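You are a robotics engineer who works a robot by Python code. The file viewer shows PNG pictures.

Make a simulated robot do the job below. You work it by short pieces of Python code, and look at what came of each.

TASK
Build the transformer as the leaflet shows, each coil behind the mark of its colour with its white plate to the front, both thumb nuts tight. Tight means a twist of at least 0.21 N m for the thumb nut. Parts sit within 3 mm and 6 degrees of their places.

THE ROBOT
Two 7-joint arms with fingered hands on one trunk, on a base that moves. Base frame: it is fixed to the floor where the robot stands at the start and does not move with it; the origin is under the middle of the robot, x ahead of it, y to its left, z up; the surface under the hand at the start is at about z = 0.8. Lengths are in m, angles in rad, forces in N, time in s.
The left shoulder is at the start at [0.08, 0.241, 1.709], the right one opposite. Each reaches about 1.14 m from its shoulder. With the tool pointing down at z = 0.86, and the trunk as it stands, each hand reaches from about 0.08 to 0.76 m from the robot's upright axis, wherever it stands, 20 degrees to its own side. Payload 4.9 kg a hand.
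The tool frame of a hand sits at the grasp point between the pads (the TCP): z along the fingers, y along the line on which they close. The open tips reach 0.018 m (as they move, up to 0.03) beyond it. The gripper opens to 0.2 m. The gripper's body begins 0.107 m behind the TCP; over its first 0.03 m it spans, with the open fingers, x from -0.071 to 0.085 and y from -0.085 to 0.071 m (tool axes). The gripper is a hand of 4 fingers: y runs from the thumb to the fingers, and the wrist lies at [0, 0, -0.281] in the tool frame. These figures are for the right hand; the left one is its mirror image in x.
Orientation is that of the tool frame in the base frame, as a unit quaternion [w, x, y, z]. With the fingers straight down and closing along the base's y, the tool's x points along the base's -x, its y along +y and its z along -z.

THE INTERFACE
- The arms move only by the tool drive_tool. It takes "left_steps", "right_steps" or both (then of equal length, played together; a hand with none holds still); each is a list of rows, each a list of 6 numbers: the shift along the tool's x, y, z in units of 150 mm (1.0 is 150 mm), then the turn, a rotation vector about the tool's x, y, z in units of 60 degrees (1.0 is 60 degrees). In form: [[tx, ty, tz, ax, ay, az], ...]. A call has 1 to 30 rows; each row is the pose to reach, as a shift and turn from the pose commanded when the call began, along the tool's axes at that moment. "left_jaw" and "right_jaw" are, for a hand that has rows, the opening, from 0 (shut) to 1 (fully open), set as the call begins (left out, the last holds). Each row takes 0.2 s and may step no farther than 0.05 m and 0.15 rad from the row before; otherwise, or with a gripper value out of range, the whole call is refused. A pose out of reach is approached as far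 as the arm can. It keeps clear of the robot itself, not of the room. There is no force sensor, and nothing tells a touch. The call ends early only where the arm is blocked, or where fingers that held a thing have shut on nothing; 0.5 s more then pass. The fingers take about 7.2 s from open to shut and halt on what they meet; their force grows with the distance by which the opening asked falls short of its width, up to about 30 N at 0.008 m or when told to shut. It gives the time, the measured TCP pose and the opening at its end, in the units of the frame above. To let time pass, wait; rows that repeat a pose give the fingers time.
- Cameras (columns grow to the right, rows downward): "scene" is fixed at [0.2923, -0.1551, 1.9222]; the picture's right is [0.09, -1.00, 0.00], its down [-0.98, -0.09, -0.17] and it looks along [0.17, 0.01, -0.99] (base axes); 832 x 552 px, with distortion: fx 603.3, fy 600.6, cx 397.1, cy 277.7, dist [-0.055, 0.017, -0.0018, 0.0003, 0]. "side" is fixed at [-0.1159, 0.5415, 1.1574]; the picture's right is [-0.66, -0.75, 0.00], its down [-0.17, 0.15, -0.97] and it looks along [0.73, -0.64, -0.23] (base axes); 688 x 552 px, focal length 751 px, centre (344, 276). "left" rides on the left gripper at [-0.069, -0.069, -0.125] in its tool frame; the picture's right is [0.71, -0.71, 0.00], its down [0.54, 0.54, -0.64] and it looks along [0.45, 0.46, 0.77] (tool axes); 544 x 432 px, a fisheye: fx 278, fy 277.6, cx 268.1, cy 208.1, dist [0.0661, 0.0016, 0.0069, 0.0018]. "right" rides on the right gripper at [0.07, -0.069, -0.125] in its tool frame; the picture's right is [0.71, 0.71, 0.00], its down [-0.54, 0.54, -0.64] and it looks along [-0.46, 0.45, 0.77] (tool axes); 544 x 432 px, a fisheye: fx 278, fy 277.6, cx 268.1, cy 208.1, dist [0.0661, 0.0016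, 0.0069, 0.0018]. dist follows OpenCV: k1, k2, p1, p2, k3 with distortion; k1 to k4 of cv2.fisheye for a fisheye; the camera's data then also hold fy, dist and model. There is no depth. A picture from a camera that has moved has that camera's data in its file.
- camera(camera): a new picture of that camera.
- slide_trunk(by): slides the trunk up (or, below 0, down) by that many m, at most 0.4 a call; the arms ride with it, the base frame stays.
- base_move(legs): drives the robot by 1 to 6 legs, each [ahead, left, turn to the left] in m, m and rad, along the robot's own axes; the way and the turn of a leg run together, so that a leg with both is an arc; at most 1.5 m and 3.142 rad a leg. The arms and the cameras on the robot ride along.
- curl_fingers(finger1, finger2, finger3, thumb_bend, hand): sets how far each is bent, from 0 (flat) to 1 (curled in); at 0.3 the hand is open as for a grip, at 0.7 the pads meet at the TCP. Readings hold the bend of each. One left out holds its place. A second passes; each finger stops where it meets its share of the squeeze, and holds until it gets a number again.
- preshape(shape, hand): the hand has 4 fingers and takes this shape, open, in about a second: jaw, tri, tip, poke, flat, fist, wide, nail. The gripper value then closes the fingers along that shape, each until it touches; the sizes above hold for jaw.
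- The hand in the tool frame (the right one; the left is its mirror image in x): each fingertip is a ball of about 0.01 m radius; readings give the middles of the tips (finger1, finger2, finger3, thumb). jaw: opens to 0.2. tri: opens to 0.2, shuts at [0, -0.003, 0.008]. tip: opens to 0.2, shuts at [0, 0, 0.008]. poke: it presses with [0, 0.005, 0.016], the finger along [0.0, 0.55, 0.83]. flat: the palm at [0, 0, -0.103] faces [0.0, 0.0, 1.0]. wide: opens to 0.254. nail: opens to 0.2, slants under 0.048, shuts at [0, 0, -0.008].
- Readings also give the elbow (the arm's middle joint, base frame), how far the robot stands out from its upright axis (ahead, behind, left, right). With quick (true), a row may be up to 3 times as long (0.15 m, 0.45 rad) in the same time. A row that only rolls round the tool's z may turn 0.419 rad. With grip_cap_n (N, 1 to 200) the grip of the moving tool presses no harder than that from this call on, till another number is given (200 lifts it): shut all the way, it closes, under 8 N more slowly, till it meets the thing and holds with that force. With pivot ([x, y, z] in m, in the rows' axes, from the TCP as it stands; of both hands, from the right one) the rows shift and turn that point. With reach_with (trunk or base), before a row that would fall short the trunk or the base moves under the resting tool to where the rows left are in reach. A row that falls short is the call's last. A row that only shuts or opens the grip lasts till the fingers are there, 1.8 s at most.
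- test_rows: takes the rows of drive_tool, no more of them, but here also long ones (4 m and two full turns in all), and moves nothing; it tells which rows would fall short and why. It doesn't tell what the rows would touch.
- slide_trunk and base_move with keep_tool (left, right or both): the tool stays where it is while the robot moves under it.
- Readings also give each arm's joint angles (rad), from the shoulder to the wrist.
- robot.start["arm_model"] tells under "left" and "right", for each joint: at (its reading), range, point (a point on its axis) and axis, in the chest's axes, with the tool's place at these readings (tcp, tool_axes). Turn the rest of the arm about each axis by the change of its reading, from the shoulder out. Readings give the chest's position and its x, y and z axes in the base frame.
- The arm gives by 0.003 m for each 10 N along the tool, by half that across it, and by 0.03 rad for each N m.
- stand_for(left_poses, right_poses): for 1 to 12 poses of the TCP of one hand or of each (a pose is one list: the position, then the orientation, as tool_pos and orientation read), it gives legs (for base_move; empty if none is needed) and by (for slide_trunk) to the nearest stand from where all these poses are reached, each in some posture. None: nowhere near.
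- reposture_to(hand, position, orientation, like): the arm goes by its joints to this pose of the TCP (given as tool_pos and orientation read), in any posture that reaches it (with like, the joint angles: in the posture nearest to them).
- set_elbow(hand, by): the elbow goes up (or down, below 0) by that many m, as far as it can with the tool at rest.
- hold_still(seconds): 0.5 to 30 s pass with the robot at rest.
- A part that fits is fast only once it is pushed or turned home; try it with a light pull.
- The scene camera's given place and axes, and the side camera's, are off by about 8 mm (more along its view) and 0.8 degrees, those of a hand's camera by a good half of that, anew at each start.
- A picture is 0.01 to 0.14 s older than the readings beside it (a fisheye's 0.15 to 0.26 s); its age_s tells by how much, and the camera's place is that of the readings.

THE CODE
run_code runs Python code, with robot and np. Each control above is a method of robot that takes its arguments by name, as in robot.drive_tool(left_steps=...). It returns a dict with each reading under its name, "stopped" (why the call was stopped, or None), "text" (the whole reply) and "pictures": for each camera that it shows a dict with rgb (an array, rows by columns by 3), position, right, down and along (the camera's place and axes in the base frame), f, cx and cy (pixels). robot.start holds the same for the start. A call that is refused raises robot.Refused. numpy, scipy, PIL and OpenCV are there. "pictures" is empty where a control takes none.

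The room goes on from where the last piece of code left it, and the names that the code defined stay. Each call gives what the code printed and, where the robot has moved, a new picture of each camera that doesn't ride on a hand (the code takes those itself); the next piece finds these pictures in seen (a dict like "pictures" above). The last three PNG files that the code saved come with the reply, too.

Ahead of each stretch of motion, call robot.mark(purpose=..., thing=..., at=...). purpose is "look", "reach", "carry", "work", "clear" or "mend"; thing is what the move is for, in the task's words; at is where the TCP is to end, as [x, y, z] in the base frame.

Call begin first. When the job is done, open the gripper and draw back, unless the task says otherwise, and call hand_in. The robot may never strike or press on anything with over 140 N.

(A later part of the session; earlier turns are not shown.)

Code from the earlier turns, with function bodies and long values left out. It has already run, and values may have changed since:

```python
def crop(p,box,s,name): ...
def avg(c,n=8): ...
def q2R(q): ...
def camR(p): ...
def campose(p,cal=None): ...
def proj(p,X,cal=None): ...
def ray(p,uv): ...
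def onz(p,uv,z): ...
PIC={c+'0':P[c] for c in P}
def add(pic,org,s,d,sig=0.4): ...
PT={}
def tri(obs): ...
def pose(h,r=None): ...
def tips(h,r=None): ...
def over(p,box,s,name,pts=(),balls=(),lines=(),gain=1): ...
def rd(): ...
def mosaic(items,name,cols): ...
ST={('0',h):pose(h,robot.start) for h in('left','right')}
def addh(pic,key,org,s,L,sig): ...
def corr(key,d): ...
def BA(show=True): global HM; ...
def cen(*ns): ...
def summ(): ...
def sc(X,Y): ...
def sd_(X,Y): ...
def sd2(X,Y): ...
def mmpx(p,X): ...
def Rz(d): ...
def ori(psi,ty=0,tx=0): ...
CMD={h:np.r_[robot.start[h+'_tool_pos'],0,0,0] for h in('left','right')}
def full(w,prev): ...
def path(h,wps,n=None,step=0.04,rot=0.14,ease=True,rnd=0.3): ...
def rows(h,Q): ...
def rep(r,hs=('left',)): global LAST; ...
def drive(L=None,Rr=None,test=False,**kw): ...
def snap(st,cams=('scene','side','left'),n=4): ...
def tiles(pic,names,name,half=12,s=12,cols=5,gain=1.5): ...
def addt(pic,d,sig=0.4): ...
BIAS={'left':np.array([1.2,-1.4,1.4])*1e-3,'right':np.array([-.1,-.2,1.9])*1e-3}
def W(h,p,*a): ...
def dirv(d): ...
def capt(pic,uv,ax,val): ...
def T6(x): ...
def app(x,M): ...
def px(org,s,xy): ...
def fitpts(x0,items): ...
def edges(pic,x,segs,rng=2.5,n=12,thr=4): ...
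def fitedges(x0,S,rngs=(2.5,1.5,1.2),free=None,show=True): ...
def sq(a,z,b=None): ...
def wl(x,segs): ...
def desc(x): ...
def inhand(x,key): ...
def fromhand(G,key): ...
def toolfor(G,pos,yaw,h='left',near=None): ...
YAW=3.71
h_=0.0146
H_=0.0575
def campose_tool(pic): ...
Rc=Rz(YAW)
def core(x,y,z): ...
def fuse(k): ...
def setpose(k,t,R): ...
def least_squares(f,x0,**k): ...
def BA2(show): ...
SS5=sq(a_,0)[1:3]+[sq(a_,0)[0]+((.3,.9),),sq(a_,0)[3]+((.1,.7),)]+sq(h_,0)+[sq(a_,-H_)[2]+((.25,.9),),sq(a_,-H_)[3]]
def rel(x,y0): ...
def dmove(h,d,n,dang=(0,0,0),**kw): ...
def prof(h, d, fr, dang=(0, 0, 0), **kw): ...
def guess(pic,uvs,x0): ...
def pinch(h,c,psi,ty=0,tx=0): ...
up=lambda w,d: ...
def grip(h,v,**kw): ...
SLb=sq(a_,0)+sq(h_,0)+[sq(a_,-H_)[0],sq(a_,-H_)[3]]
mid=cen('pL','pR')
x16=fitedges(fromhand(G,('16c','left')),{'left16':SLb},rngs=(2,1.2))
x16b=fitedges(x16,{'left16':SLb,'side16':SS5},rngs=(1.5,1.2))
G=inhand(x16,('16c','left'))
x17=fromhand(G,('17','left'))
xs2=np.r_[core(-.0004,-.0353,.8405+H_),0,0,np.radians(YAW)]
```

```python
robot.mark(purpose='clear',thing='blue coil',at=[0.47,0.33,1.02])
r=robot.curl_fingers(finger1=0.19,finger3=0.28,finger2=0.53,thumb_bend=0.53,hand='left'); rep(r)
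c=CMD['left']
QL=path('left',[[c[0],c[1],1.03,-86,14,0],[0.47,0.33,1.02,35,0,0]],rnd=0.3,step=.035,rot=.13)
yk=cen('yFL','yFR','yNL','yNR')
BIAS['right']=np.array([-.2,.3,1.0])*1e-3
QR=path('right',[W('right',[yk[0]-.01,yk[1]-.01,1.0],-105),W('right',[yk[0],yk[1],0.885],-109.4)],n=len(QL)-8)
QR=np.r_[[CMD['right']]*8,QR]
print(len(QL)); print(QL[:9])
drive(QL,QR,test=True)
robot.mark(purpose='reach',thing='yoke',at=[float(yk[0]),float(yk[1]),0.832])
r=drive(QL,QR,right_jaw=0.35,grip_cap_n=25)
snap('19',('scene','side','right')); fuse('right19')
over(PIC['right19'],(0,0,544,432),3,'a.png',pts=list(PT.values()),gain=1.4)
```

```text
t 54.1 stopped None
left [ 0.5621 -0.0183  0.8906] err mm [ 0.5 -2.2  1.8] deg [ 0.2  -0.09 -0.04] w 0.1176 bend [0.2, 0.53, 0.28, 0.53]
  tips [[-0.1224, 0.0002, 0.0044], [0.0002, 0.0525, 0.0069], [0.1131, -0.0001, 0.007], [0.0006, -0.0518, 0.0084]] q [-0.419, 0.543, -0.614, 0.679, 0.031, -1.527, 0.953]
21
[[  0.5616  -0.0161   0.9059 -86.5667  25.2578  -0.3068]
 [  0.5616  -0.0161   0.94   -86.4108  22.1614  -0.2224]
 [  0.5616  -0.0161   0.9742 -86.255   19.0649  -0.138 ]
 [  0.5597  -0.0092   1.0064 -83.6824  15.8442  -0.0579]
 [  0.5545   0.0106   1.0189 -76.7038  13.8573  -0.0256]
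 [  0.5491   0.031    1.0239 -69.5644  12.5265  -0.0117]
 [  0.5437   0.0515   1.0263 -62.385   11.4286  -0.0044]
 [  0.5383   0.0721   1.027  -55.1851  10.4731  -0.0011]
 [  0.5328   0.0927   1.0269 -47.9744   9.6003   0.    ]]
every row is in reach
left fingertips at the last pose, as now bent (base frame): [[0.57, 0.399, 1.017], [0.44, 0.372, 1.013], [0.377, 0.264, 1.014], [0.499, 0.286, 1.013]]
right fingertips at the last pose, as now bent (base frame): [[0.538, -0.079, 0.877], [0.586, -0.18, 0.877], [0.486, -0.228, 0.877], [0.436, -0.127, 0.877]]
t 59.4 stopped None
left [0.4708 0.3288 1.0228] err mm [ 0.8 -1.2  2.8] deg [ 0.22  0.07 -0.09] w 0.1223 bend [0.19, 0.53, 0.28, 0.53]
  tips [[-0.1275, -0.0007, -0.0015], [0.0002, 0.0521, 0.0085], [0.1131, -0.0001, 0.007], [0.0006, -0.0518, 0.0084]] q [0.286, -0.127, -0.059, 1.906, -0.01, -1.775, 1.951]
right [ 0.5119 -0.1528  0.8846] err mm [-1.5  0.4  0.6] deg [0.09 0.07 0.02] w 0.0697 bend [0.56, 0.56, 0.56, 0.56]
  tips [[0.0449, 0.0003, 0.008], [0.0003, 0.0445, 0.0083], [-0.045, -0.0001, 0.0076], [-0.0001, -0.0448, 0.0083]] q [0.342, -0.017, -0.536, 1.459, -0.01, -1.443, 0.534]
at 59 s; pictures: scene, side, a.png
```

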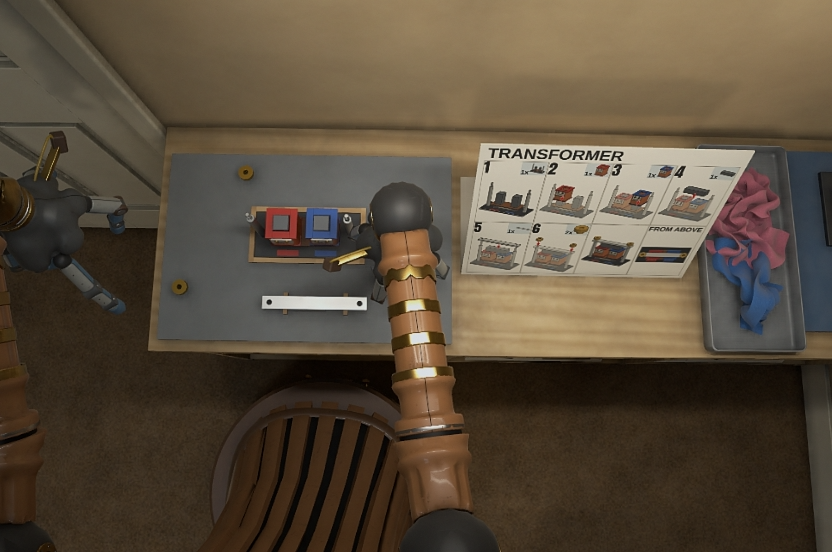

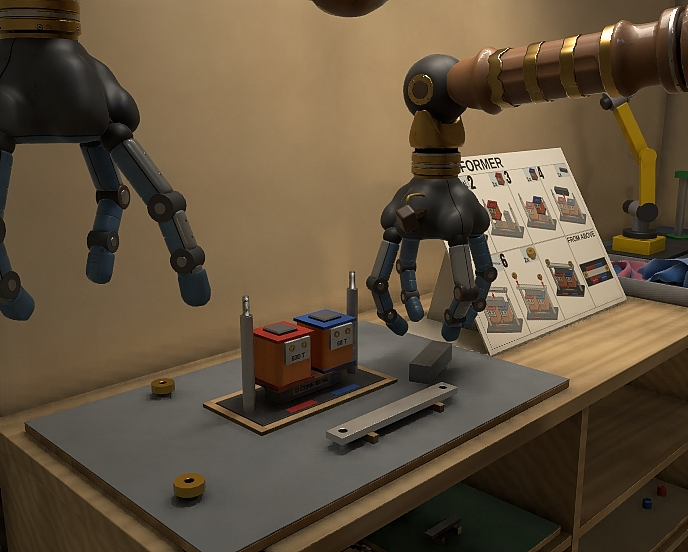

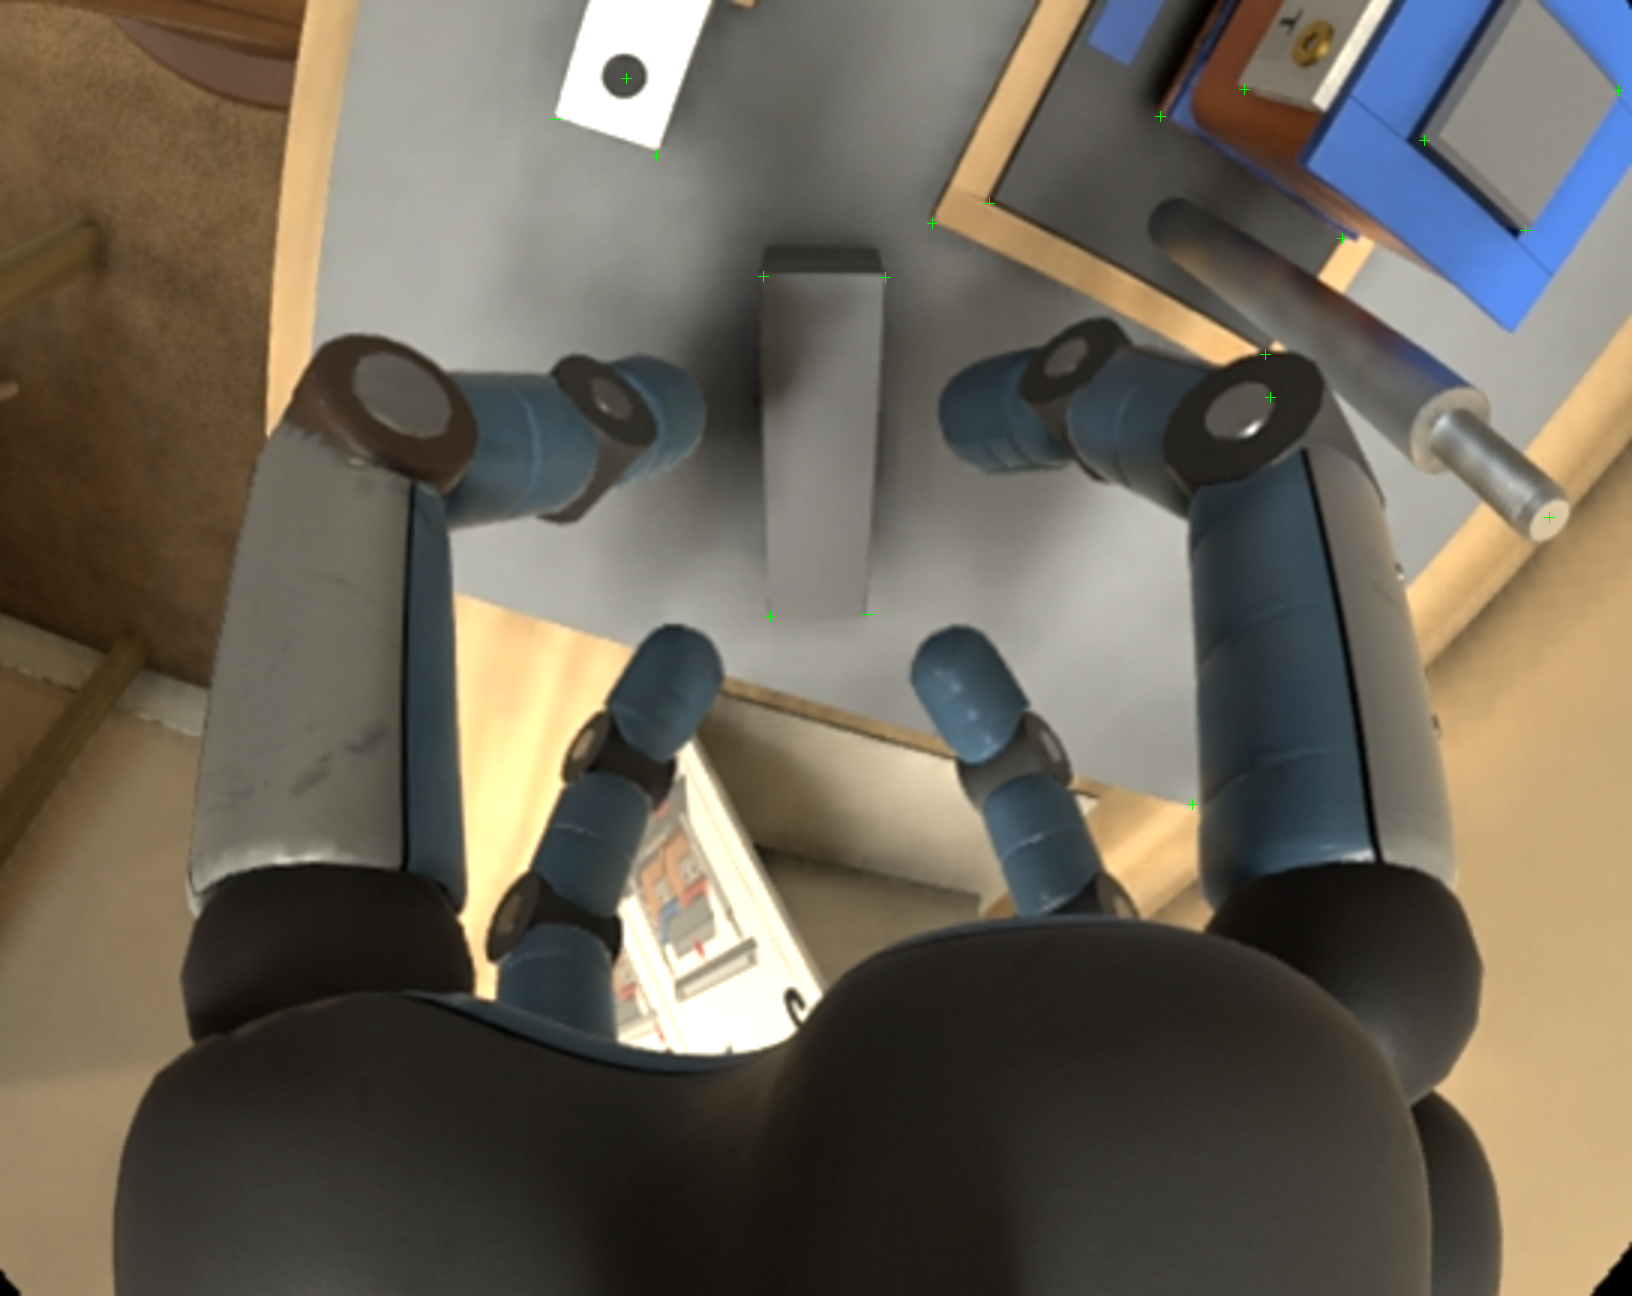

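```python
r=prof('right',[0.0003,0,-.0525],[.12,.38,.66,.88,1])
r=drive(None,np.array([CMD['right']]*9),right_jaw=0)
robot.mark(purpose='carry',thing='yoke',at=[0.559,0.021,0.924])
r=prof('right',[0,0,.025],[.1,.4,.78,1])
snap('20',('scene','side','right')); fuse('right20')
over(PIC['right20'],(0,0,544,432),2.5,'a.png',gain=1.4)
over(PIC['side20'],(350,250,520,420),6,'c.png',gain=1.8)
```

```text
t 60.9 stopped None
right [ 0.5125 -0.1507  0.8323] err mm [-1.2  2.5  0.8] deg [0.09 0.07 0.02] w 0.0697 bend [0.56, 0.56, 0.56, 0.56]
  tips [[0.0449, 0.0003, 0.008], [0.0003, 0.0445, 0.0083], [-0.045, -0.0001, 0.0076], [-0.0001, -0.0448, 0.0083]] q [0.321, 0.026, -0.543, 1.279, 0.014, -1.302, 0.557]
t 65.1 stopped None
right [ 0.5108 -0.154   0.8306] err mm [-2.9 -0.8 -0.9] deg [-0.07  0.09  0.02] w 0.0399 bend [0.66, 0.65, 0.67, 0.62]
  tips [[0.0243, 0.0076, 0.0053], [0.005, 0.024, 0.005], [-0.0223, -0.0055, 0.0042], [0.0009, -0.025, 0.0064]] q [0.321, 0.026, -0.543, 1.278, 0.012, -1.3, 0.557]
t 67.2 stopped None
right [ 0.5127 -0.1531  0.8576] err mm [-1.   0.1  1.1] deg [0.09 0.07 0.02] w 0.0402 bend [0.66, 0.65, 0.67, 0.62]
  tips [[0.0238, 0.0074, 0.0047], [0.005, 0.024, 0.005], [-0.0223, -0.0055, 0.0042], [0.0009, -0.025, 0.0064]] q [0.326, 0.003, -0.531, 1.368, 0.002, -1.37, 0.543]
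at 67 s; pictures: scene, side, a.png, c.png
```

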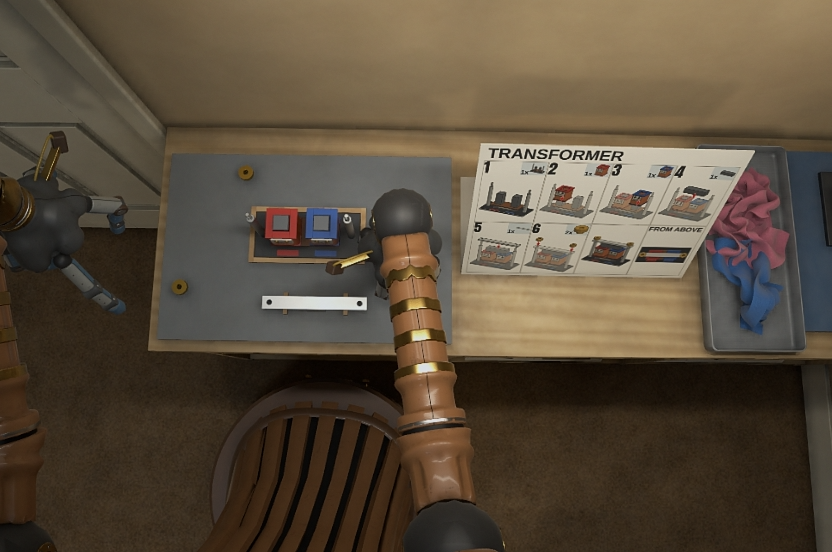

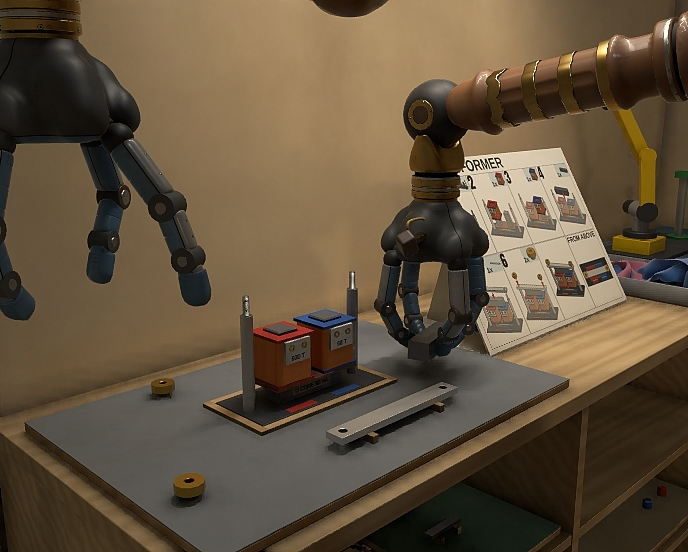

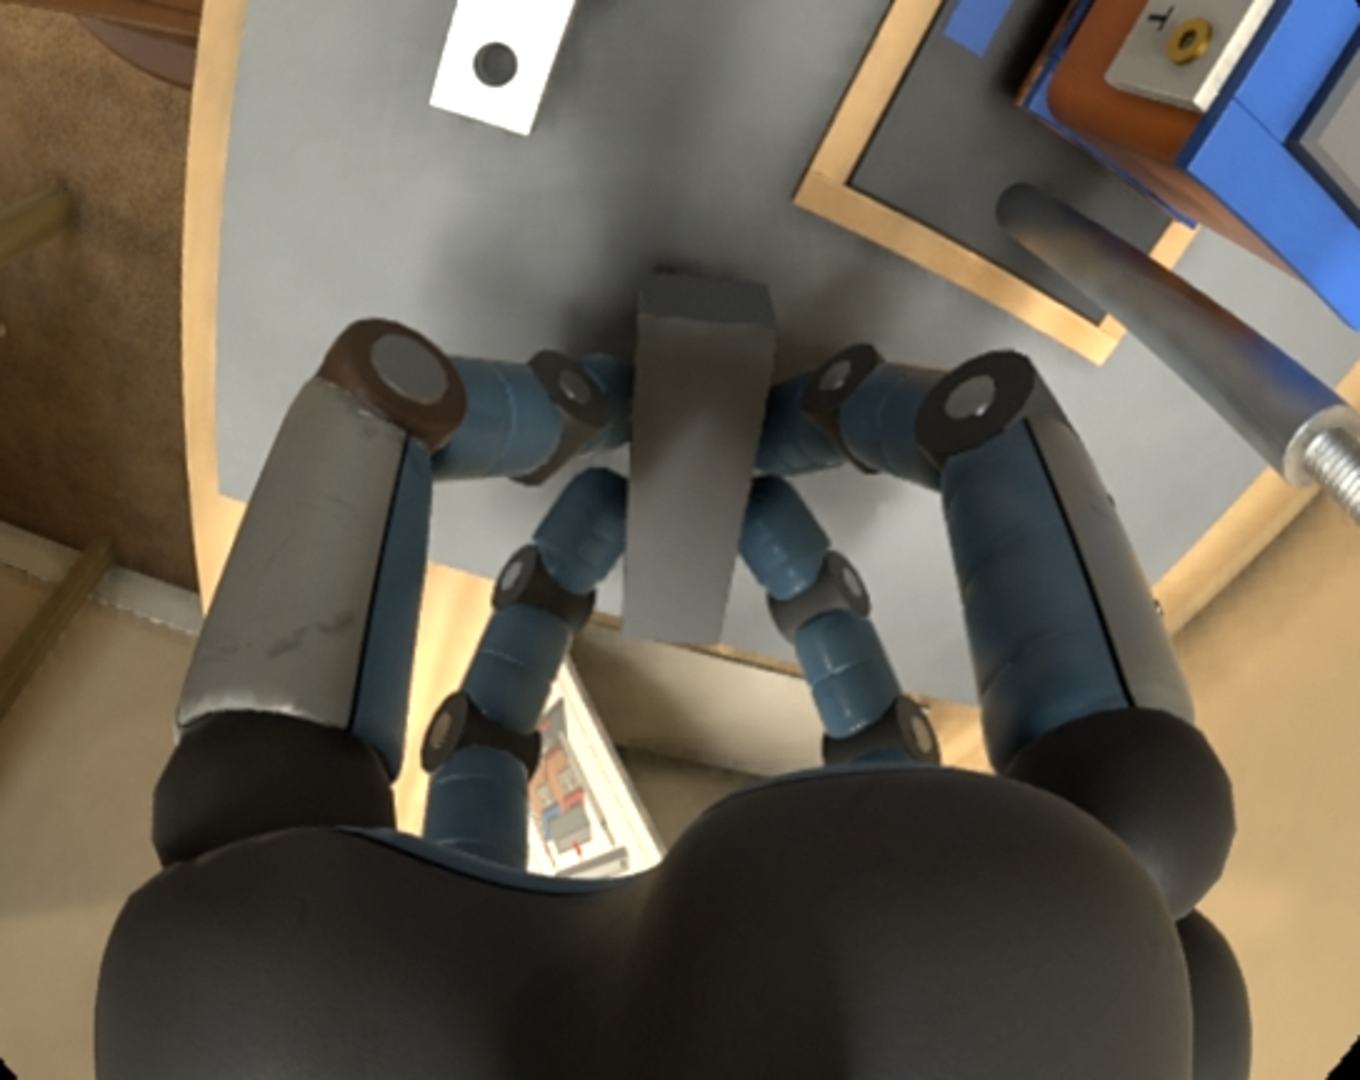

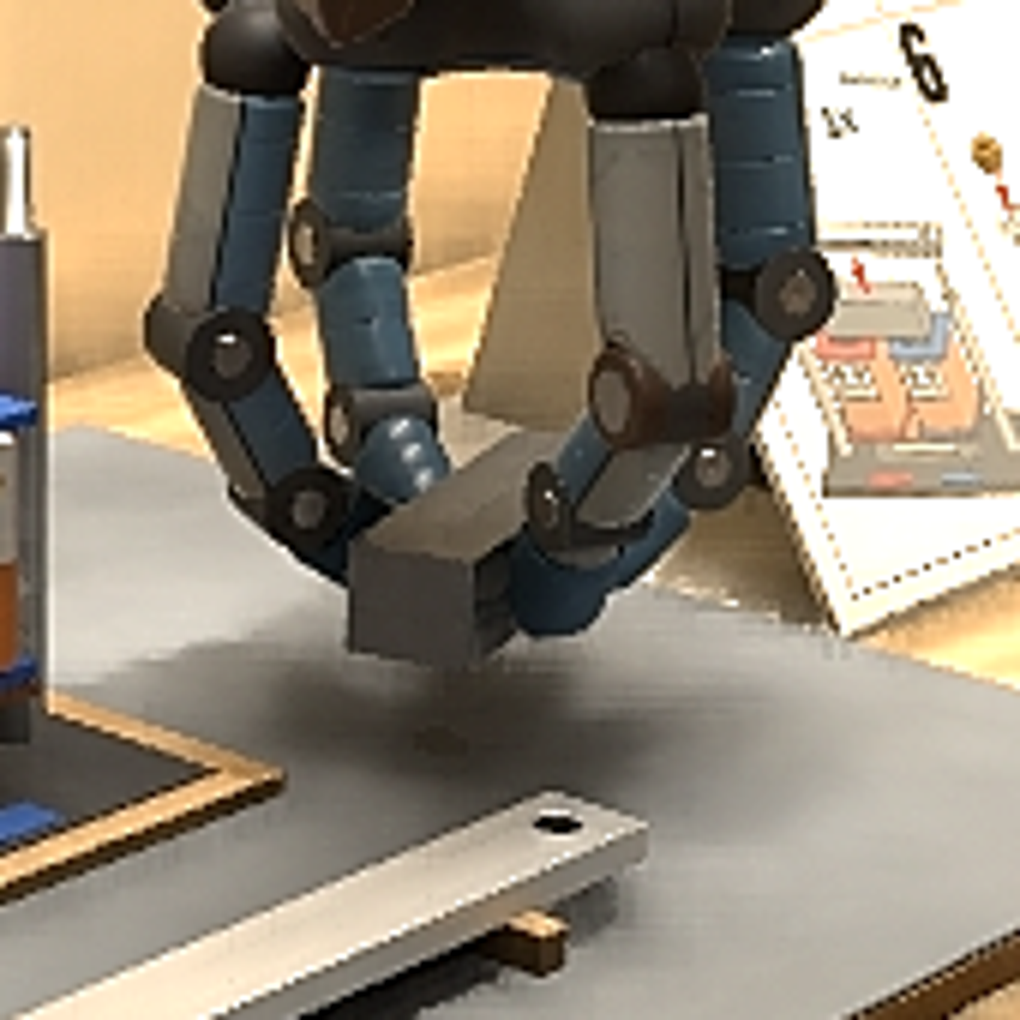

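```python
yw,yl,yh=.0137,.0485,.0235
it=[('right20',[(-yw,yl,0),(yw,yl,0),(yw,-yl,0),(-yw,-yl,0),(-yw,yl,-yh),(yw,yl,-yh)],px((0,0),2.5,[(638,313),(777,325),(718,644),(621,637),(644,275),(767,285)])),
    ('side20',[(-yw,yl,0),(yw,yl,0),(yw,-yl,0),(-yw,yl,-yh),(yw,yl,-yh)],px((350,250),6,[(472,563),(351,541),(521,425),(470,668),(349,648)]))]
x20=fitpts(np.r_[.513,-.153,.861,0,0,np.radians(23)],it); desc(x20)
G=inhand(x20,('20','right'))
BIAS['right']=np.array([-1.2,.5,.6])*1e-3
hv=toolfor(G,core(-.0004,-.0003,0.9025+yh+.015),YAW,h='right',near=-130); hv[:3]-=BIAS['right']; print(hv)
c=CMD['right']
Q=path('right',[[c[0]+.003,c[1]+.005,1.005,-114,hv[4]/2,hv[5]/2],np.r_[hv[0],hv[1],1.005,hv[3:]],hv],rnd=0.3,step=.03,rot=.1)
print(Q)
```

```text
pt res 0.81
pos [ 0.5142 -0.1557  0.8621] yaw 21.23 axis lean x,y deg [-0.65 -0.84]
[   0.559     0.0239    0.9353 -126.9032   -0.9753    0.4635]
[[   0.5139   -0.1527    0.8706 -109.8359   -0.0462    0.022 ]
 [   0.5145   -0.1518    0.8987 -110.7078   -0.1386    0.0659]
 [   0.5151   -0.1508    0.9269 -111.5797   -0.2311    0.1098]
 [   0.5157   -0.1499    0.955  -112.4516   -0.3235    0.1537]
 [   0.5173   -0.1445    0.9823 -113.6321   -0.4258    0.2023]
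 [   0.5225   -0.1244    1.0002 -115.6503   -0.5399    0.2566]
 [   0.5291   -0.0976    1.0049 -117.7916   -0.6308    0.2998]
 [   0.5358   -0.0702    1.005  -119.8434   -0.7085    0.3367]
 [   0.5426   -0.0429    1.005  -121.8937   -0.786     0.3735]
 [   0.5493   -0.0155    1.0047 -123.9436   -0.8635    0.4103]
 [   0.5559    0.0113    0.9997 -125.9531   -0.9394    0.4464]
 [   0.559     0.0239    0.9776 -126.9032   -0.9753    0.4635]
 [   0.559     0.0239    0.9494 -126.9032   -0.9753    0.4635]
 [   0.559     0.0239    0.9353 -126.9032   -0.9753    0.4635]]
at 67 s; pictures: none, as the robot has not moved
```

```python
r=drive(None,Q)
snap('21',('scene','side','right')); fuse('right21')
x21=fromhand(G,('21','right'))
YB=sq(yw,0,yl)+sq(yw,-yh,yl)
over(PIC['right21'],(0,0,544,432),3,'a.png',gain=1.4,pts=[PT[n] for n in PT if n[:2] in('fr','fi','pL','pR','hL','hR','ba','nA','bd','lF','lN')],lines=wl(x21,YB))
over(PIC['side21'],(220,230,400,420),7,'c.png',gain=1.8)
```

```text
t 71.2 stopped None
right [0.5594 0.0244 0.9375] err mm [0.4 0.5 2.2] deg [-0.01  0.07 -0.12] w 0.0403 bend [0.66, 0.65, 0.67, 0.62]
  tips [[0.0239, 0.008, 0.0043], [0.005, 0.024, 0.005], [-0.0223, -0.0055, 0.0042], [0.0009, -0.025, 0.0064]] q [0.038, 0.276, -0.728, 1.297, 0.185, -1.524, 1.302]
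at 71 s; pictures: scene, side, a.png, c.png
```

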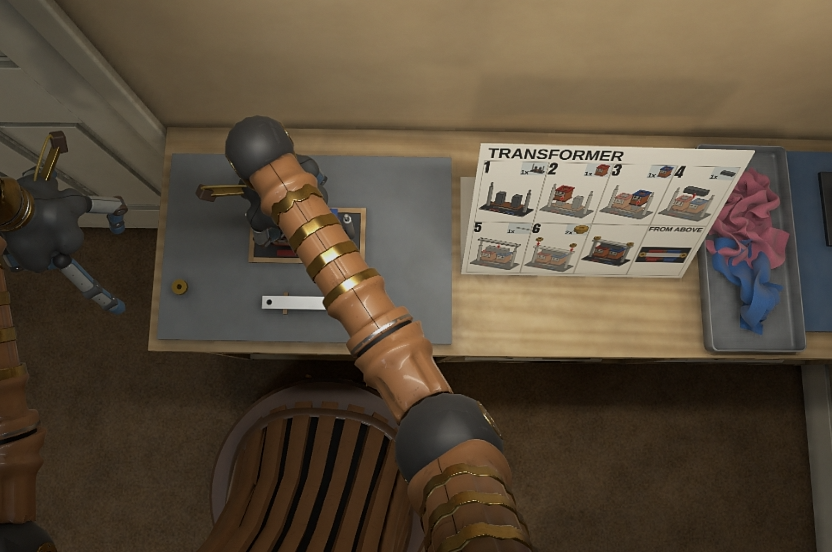

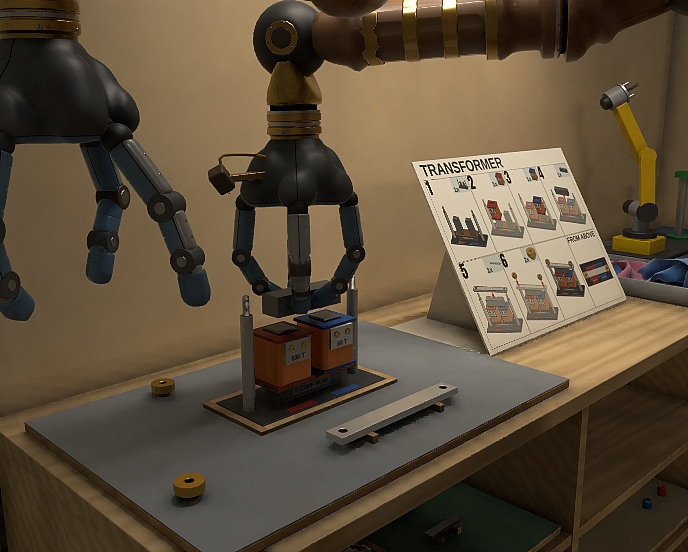

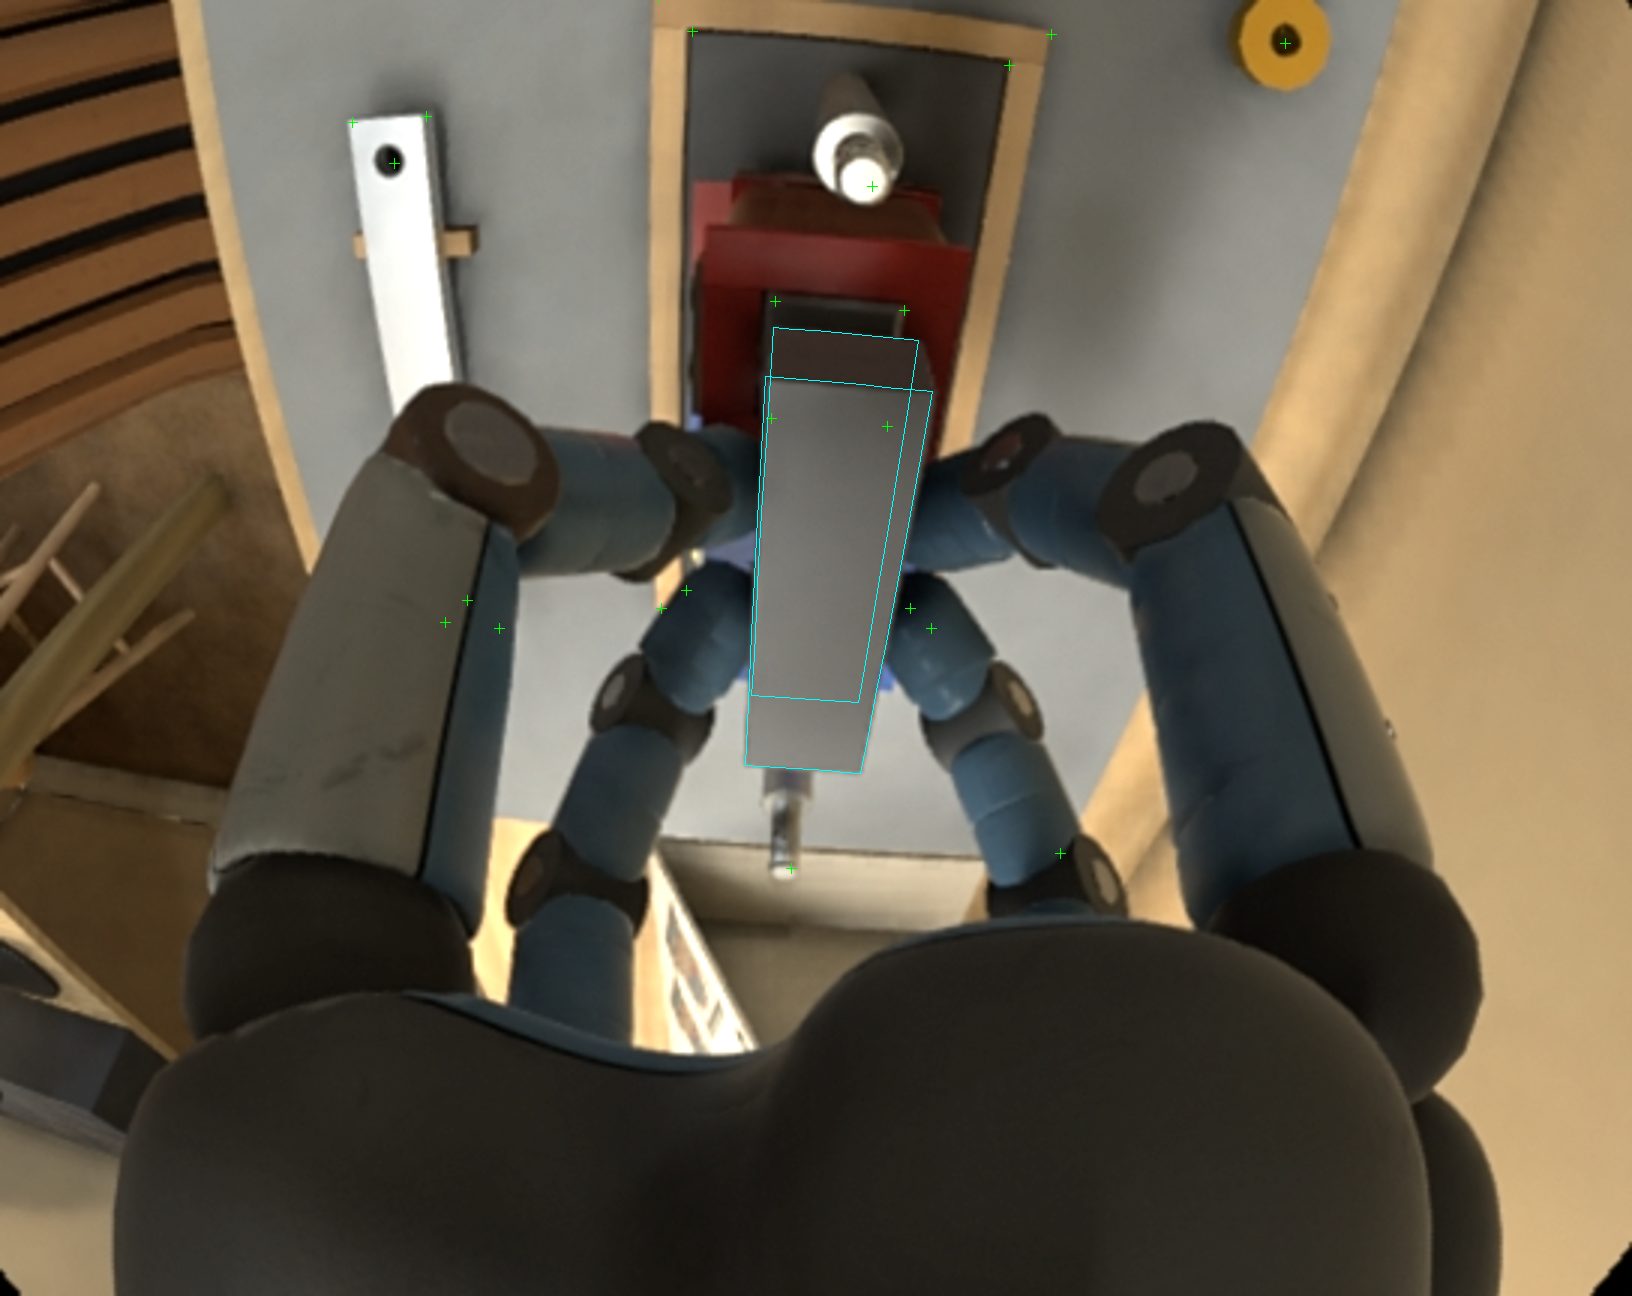

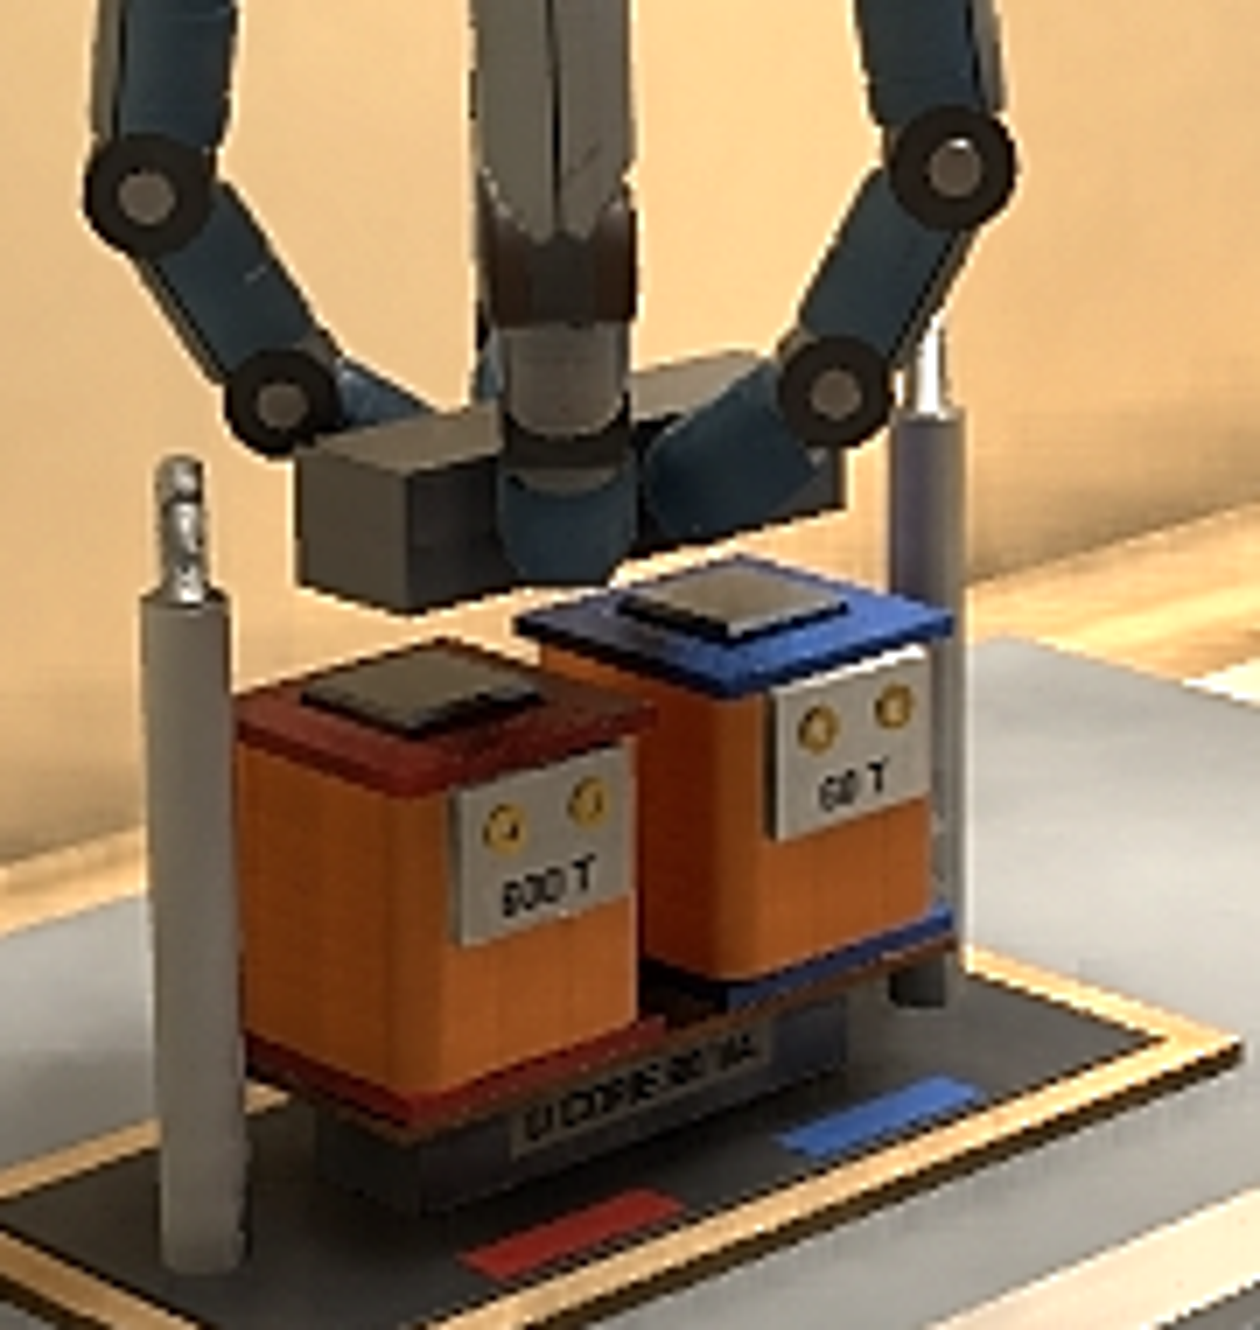

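```python
add('right21',(0,0),3,dict(pL=(863,181),pR=(783,872),nA=(1286,40),hL=(389,161),barNL=(348,121),barFL=(425,115),frFL=(1049,31),fiFL=(1009,62),fiNL=(688,29),lFL=(902,307),lNL=(767,296)),0.5)
add('right19',(0,0),3,dict(pR=(1548,519),hR=(624,76),barNR=(555,116),barFR=(660,151),frNR=(934,221),fiNR=(991,202),shNR=(1162,116),rNR=(1423,139),rFR=(1525,232),yNL=(762,273),yFL=(885,274),yNR=(768,618),yFR=(866,618)),0.5)
BA2(['pL','pR','nA','nB','hL','hR']); summ(); mid=cen('pL','pR')
it=[('right21',[(-yw,yl,0),(yw,yl,0),(yw,-yl,0),(-yw,-yl,0),(-yw,yl,-yh),(yw,yl,-yh)],px((0,0),2.5,[(638,313),(777,325),(718,644),(621,637),(644,275),(767,285)])),
    ('side21',[(-yw,yl,0),(yw,yl,0),(yw,-yl,0),(-yw,yl,-yh),(yw,yl,-yh),(-yw,-yl,-yh)],px((220,230),7,[(407,472),(295,448),(742,350),(410,616),(298,588),(846,504)]))]
x21=fitpts(x21,it); desc(x21); print(Rc.T@(app(x21,[0,0,-yh])[0]-core(0,0,0))*1000)
print(Rc.T@(cen('lFL','lFR','lNL','lNR','rFL','rFR','rNL','rNR')-core(0,0,0))*1000)
```

```text
scene [ 0.0015 -0.0029  0.0095  0.0029  0.0122  0.0086] [0.0026 0.0026 0.002  0.0024 0.0024 0.0013]
side [-0.0028 -0.0052  0.0061 -0.0047 -0.0049  0.0017] [0.0011 0.0011 0.0014 0.001  0.0012 0.0008]
left [ 0.002  -0.0007  0.0008 -0.0026  0.0037 -0.0026] [0.0003 0.0004 0.0005 0.0013 0.0013 0.001 ]
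right [-0.0031  0.0031 -0.0068  0.0013  0.0008 -0.0049] [0.0003 0.0004 0.0005 0.0014 0.0015 0.0013]
[ 0.1069  0.0103 -0.0178  0.0931  0.0111 -0.0571  0.093   0.0115 -0.057 ] [0.0003 0.0002 0.0005 0.0003 0.0002 0.0005 0.0003 0.0003 0.0006]
('0', 'left') [ 0.0002  0.0001 -0.      0.0003 -0.0006  0.0005]
('0', 'right') [-0.0002  0.0001  0.0004  0.0009  0.0001 -0.0008]
('1', 'left') [-0.      0.0003 -0.0006  0.0008  0.0004 -0.0005]
('1', 'right') [-0.0001 -0.     -0.0002 -0.0001  0.0003 -0.0002]
('16', 'left') [-0.0013  0.0005  0.      0.0013 -0.0005  0.0006]
('19', 'right') [ 0.0001 -0.0001  0.0001 -0.0004  0.0007  0.0018]
('21', 'right') [ 0.001  -0.0007 -0.0009  0.0002  0.0011 -0.    ]
('5', 'left') [-0.     -0.0003  0.0012  0.002   0.     -0.0002]
scene0 rms 0.34 []
side0 rms 0.4 [('barFR', 1.2)]
right0 rms 0.62 [('rNR', 1.3), ('lFL', 1.2)]
left0 rms 0.37 []
left1 rms 0.34 []
right1 rms 0.47 []
left5 rms 0.31 []
side5 rms 0.25 []
left16 rms 0.35 []
right21 rms 0.43 []
right19 rms 0.34 []
hand marks [0.1 0.3 0.3 0.2 0.6 0.5 0.1 0.3 0.2 0.4 0.9 0.  1.3 0.3 0.3 0.2 0.8 0.9 0.4 0.3 0.5 0.6 0.9 0.4]
pL [0.5536 0.1031 0.9485] [0.0004 0.0004 0.0007]
pR [ 0.5639 -0.0604  0.9487] [0.0004 0.0004 0.0006]
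nA [0.6686 0.1491 0.8265] [0.0005 0.0005 0.0007]
nB [0.4406 0.244  0.8264] [0.0005 0.0006 0.0007]
hL [0.4252 0.0758 0.8273] [0.0005 0.0004 0.0007]
hR [ 0.4352 -0.0879  0.8273] [0.0005 0.0005 0.0007]
legL [0.5564 0.0561 0.9014] legR [ 0.5608 -0.0137  0.9014] mid posts [0.5587 0.0214 0.9486]
posts 0.16380635602572444 3.6039024382931757
frame 0.21588748055347623 3.6549392672488508
red [0.6606 0.2245 0.8684] blue [0.4129 0.138  0.8684] yoke [ 0.5129 -0.1529  0.8337]
pt res 1.75
pos [0.5607 0.0205 0.9412] yaw 3.54 axis lean x,y deg [ 0.61 -0.16]
[  1.65    -0.8842 917.6916]
[ -0.1293  -0.1851 901.4041]
at 71 s; pictures: none, as the robot has not moved
```

```python
r=prof('right',Rc@[-.0016,.0006,-.0157],[.15,.45,.72,.9,1])
robot.mark(purpose='clear',thing='yoke',at=[0.557,0.024,0.98])
r=grip('right',0.33)
snap('22',('scene','side','right')); fuse('right22')
xy=np.r_[core(-.0002,-.0002,.9025+yh),0,0,np.radians(3.65)]
over(PIC['right22'],(130,0,430,320),4,'a.png',gain=1.4,pts=[PT['pL'],PT['pR']],lines=wl(xy,YB))
over(PIC['side22'],(220,230,400,420),7,'c.png',gain=1.8,lines=wl(xy,YB))
```

```text
t 72.7 stopped None
right [0.5562 0.0243 0.9225] err mm [-1.2 -0.1  2.9] deg [-0.16  0.12  0.03] w 0.0402 bend [0.66, 0.65, 0.67, 0.62]
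  tips [[0.0239, 0.008, 0.0043], [0.0038, 0.0248, 0.0051], [-0.0223, -0.0055, 0.0042], [0.0009, -0.025, 0.0064]] q [0.024, 0.279, -0.728, 1.255, 0.183, -1.485, 1.309]
t 74.4 stopped None
right [0.5567 0.025  0.9204] err mm [-0.7  0.6  0.8] deg [-0.16  0.12  0.03] w 0.0661 bend [0.57, 0.57, 0.57, 0.57]
  tips [[0.0434, 0.0, 0.0081], [0.0007, 0.0428, 0.0082], [-0.0428, -0.0007, 0.0084], [-0.0001, -0.0421, 0.0079]] q [0.026, 0.278, -0.726, 1.253, 0.185, -1.482, 1.306]
at 74 s; pictures: scene, side, a.png, c.png
```

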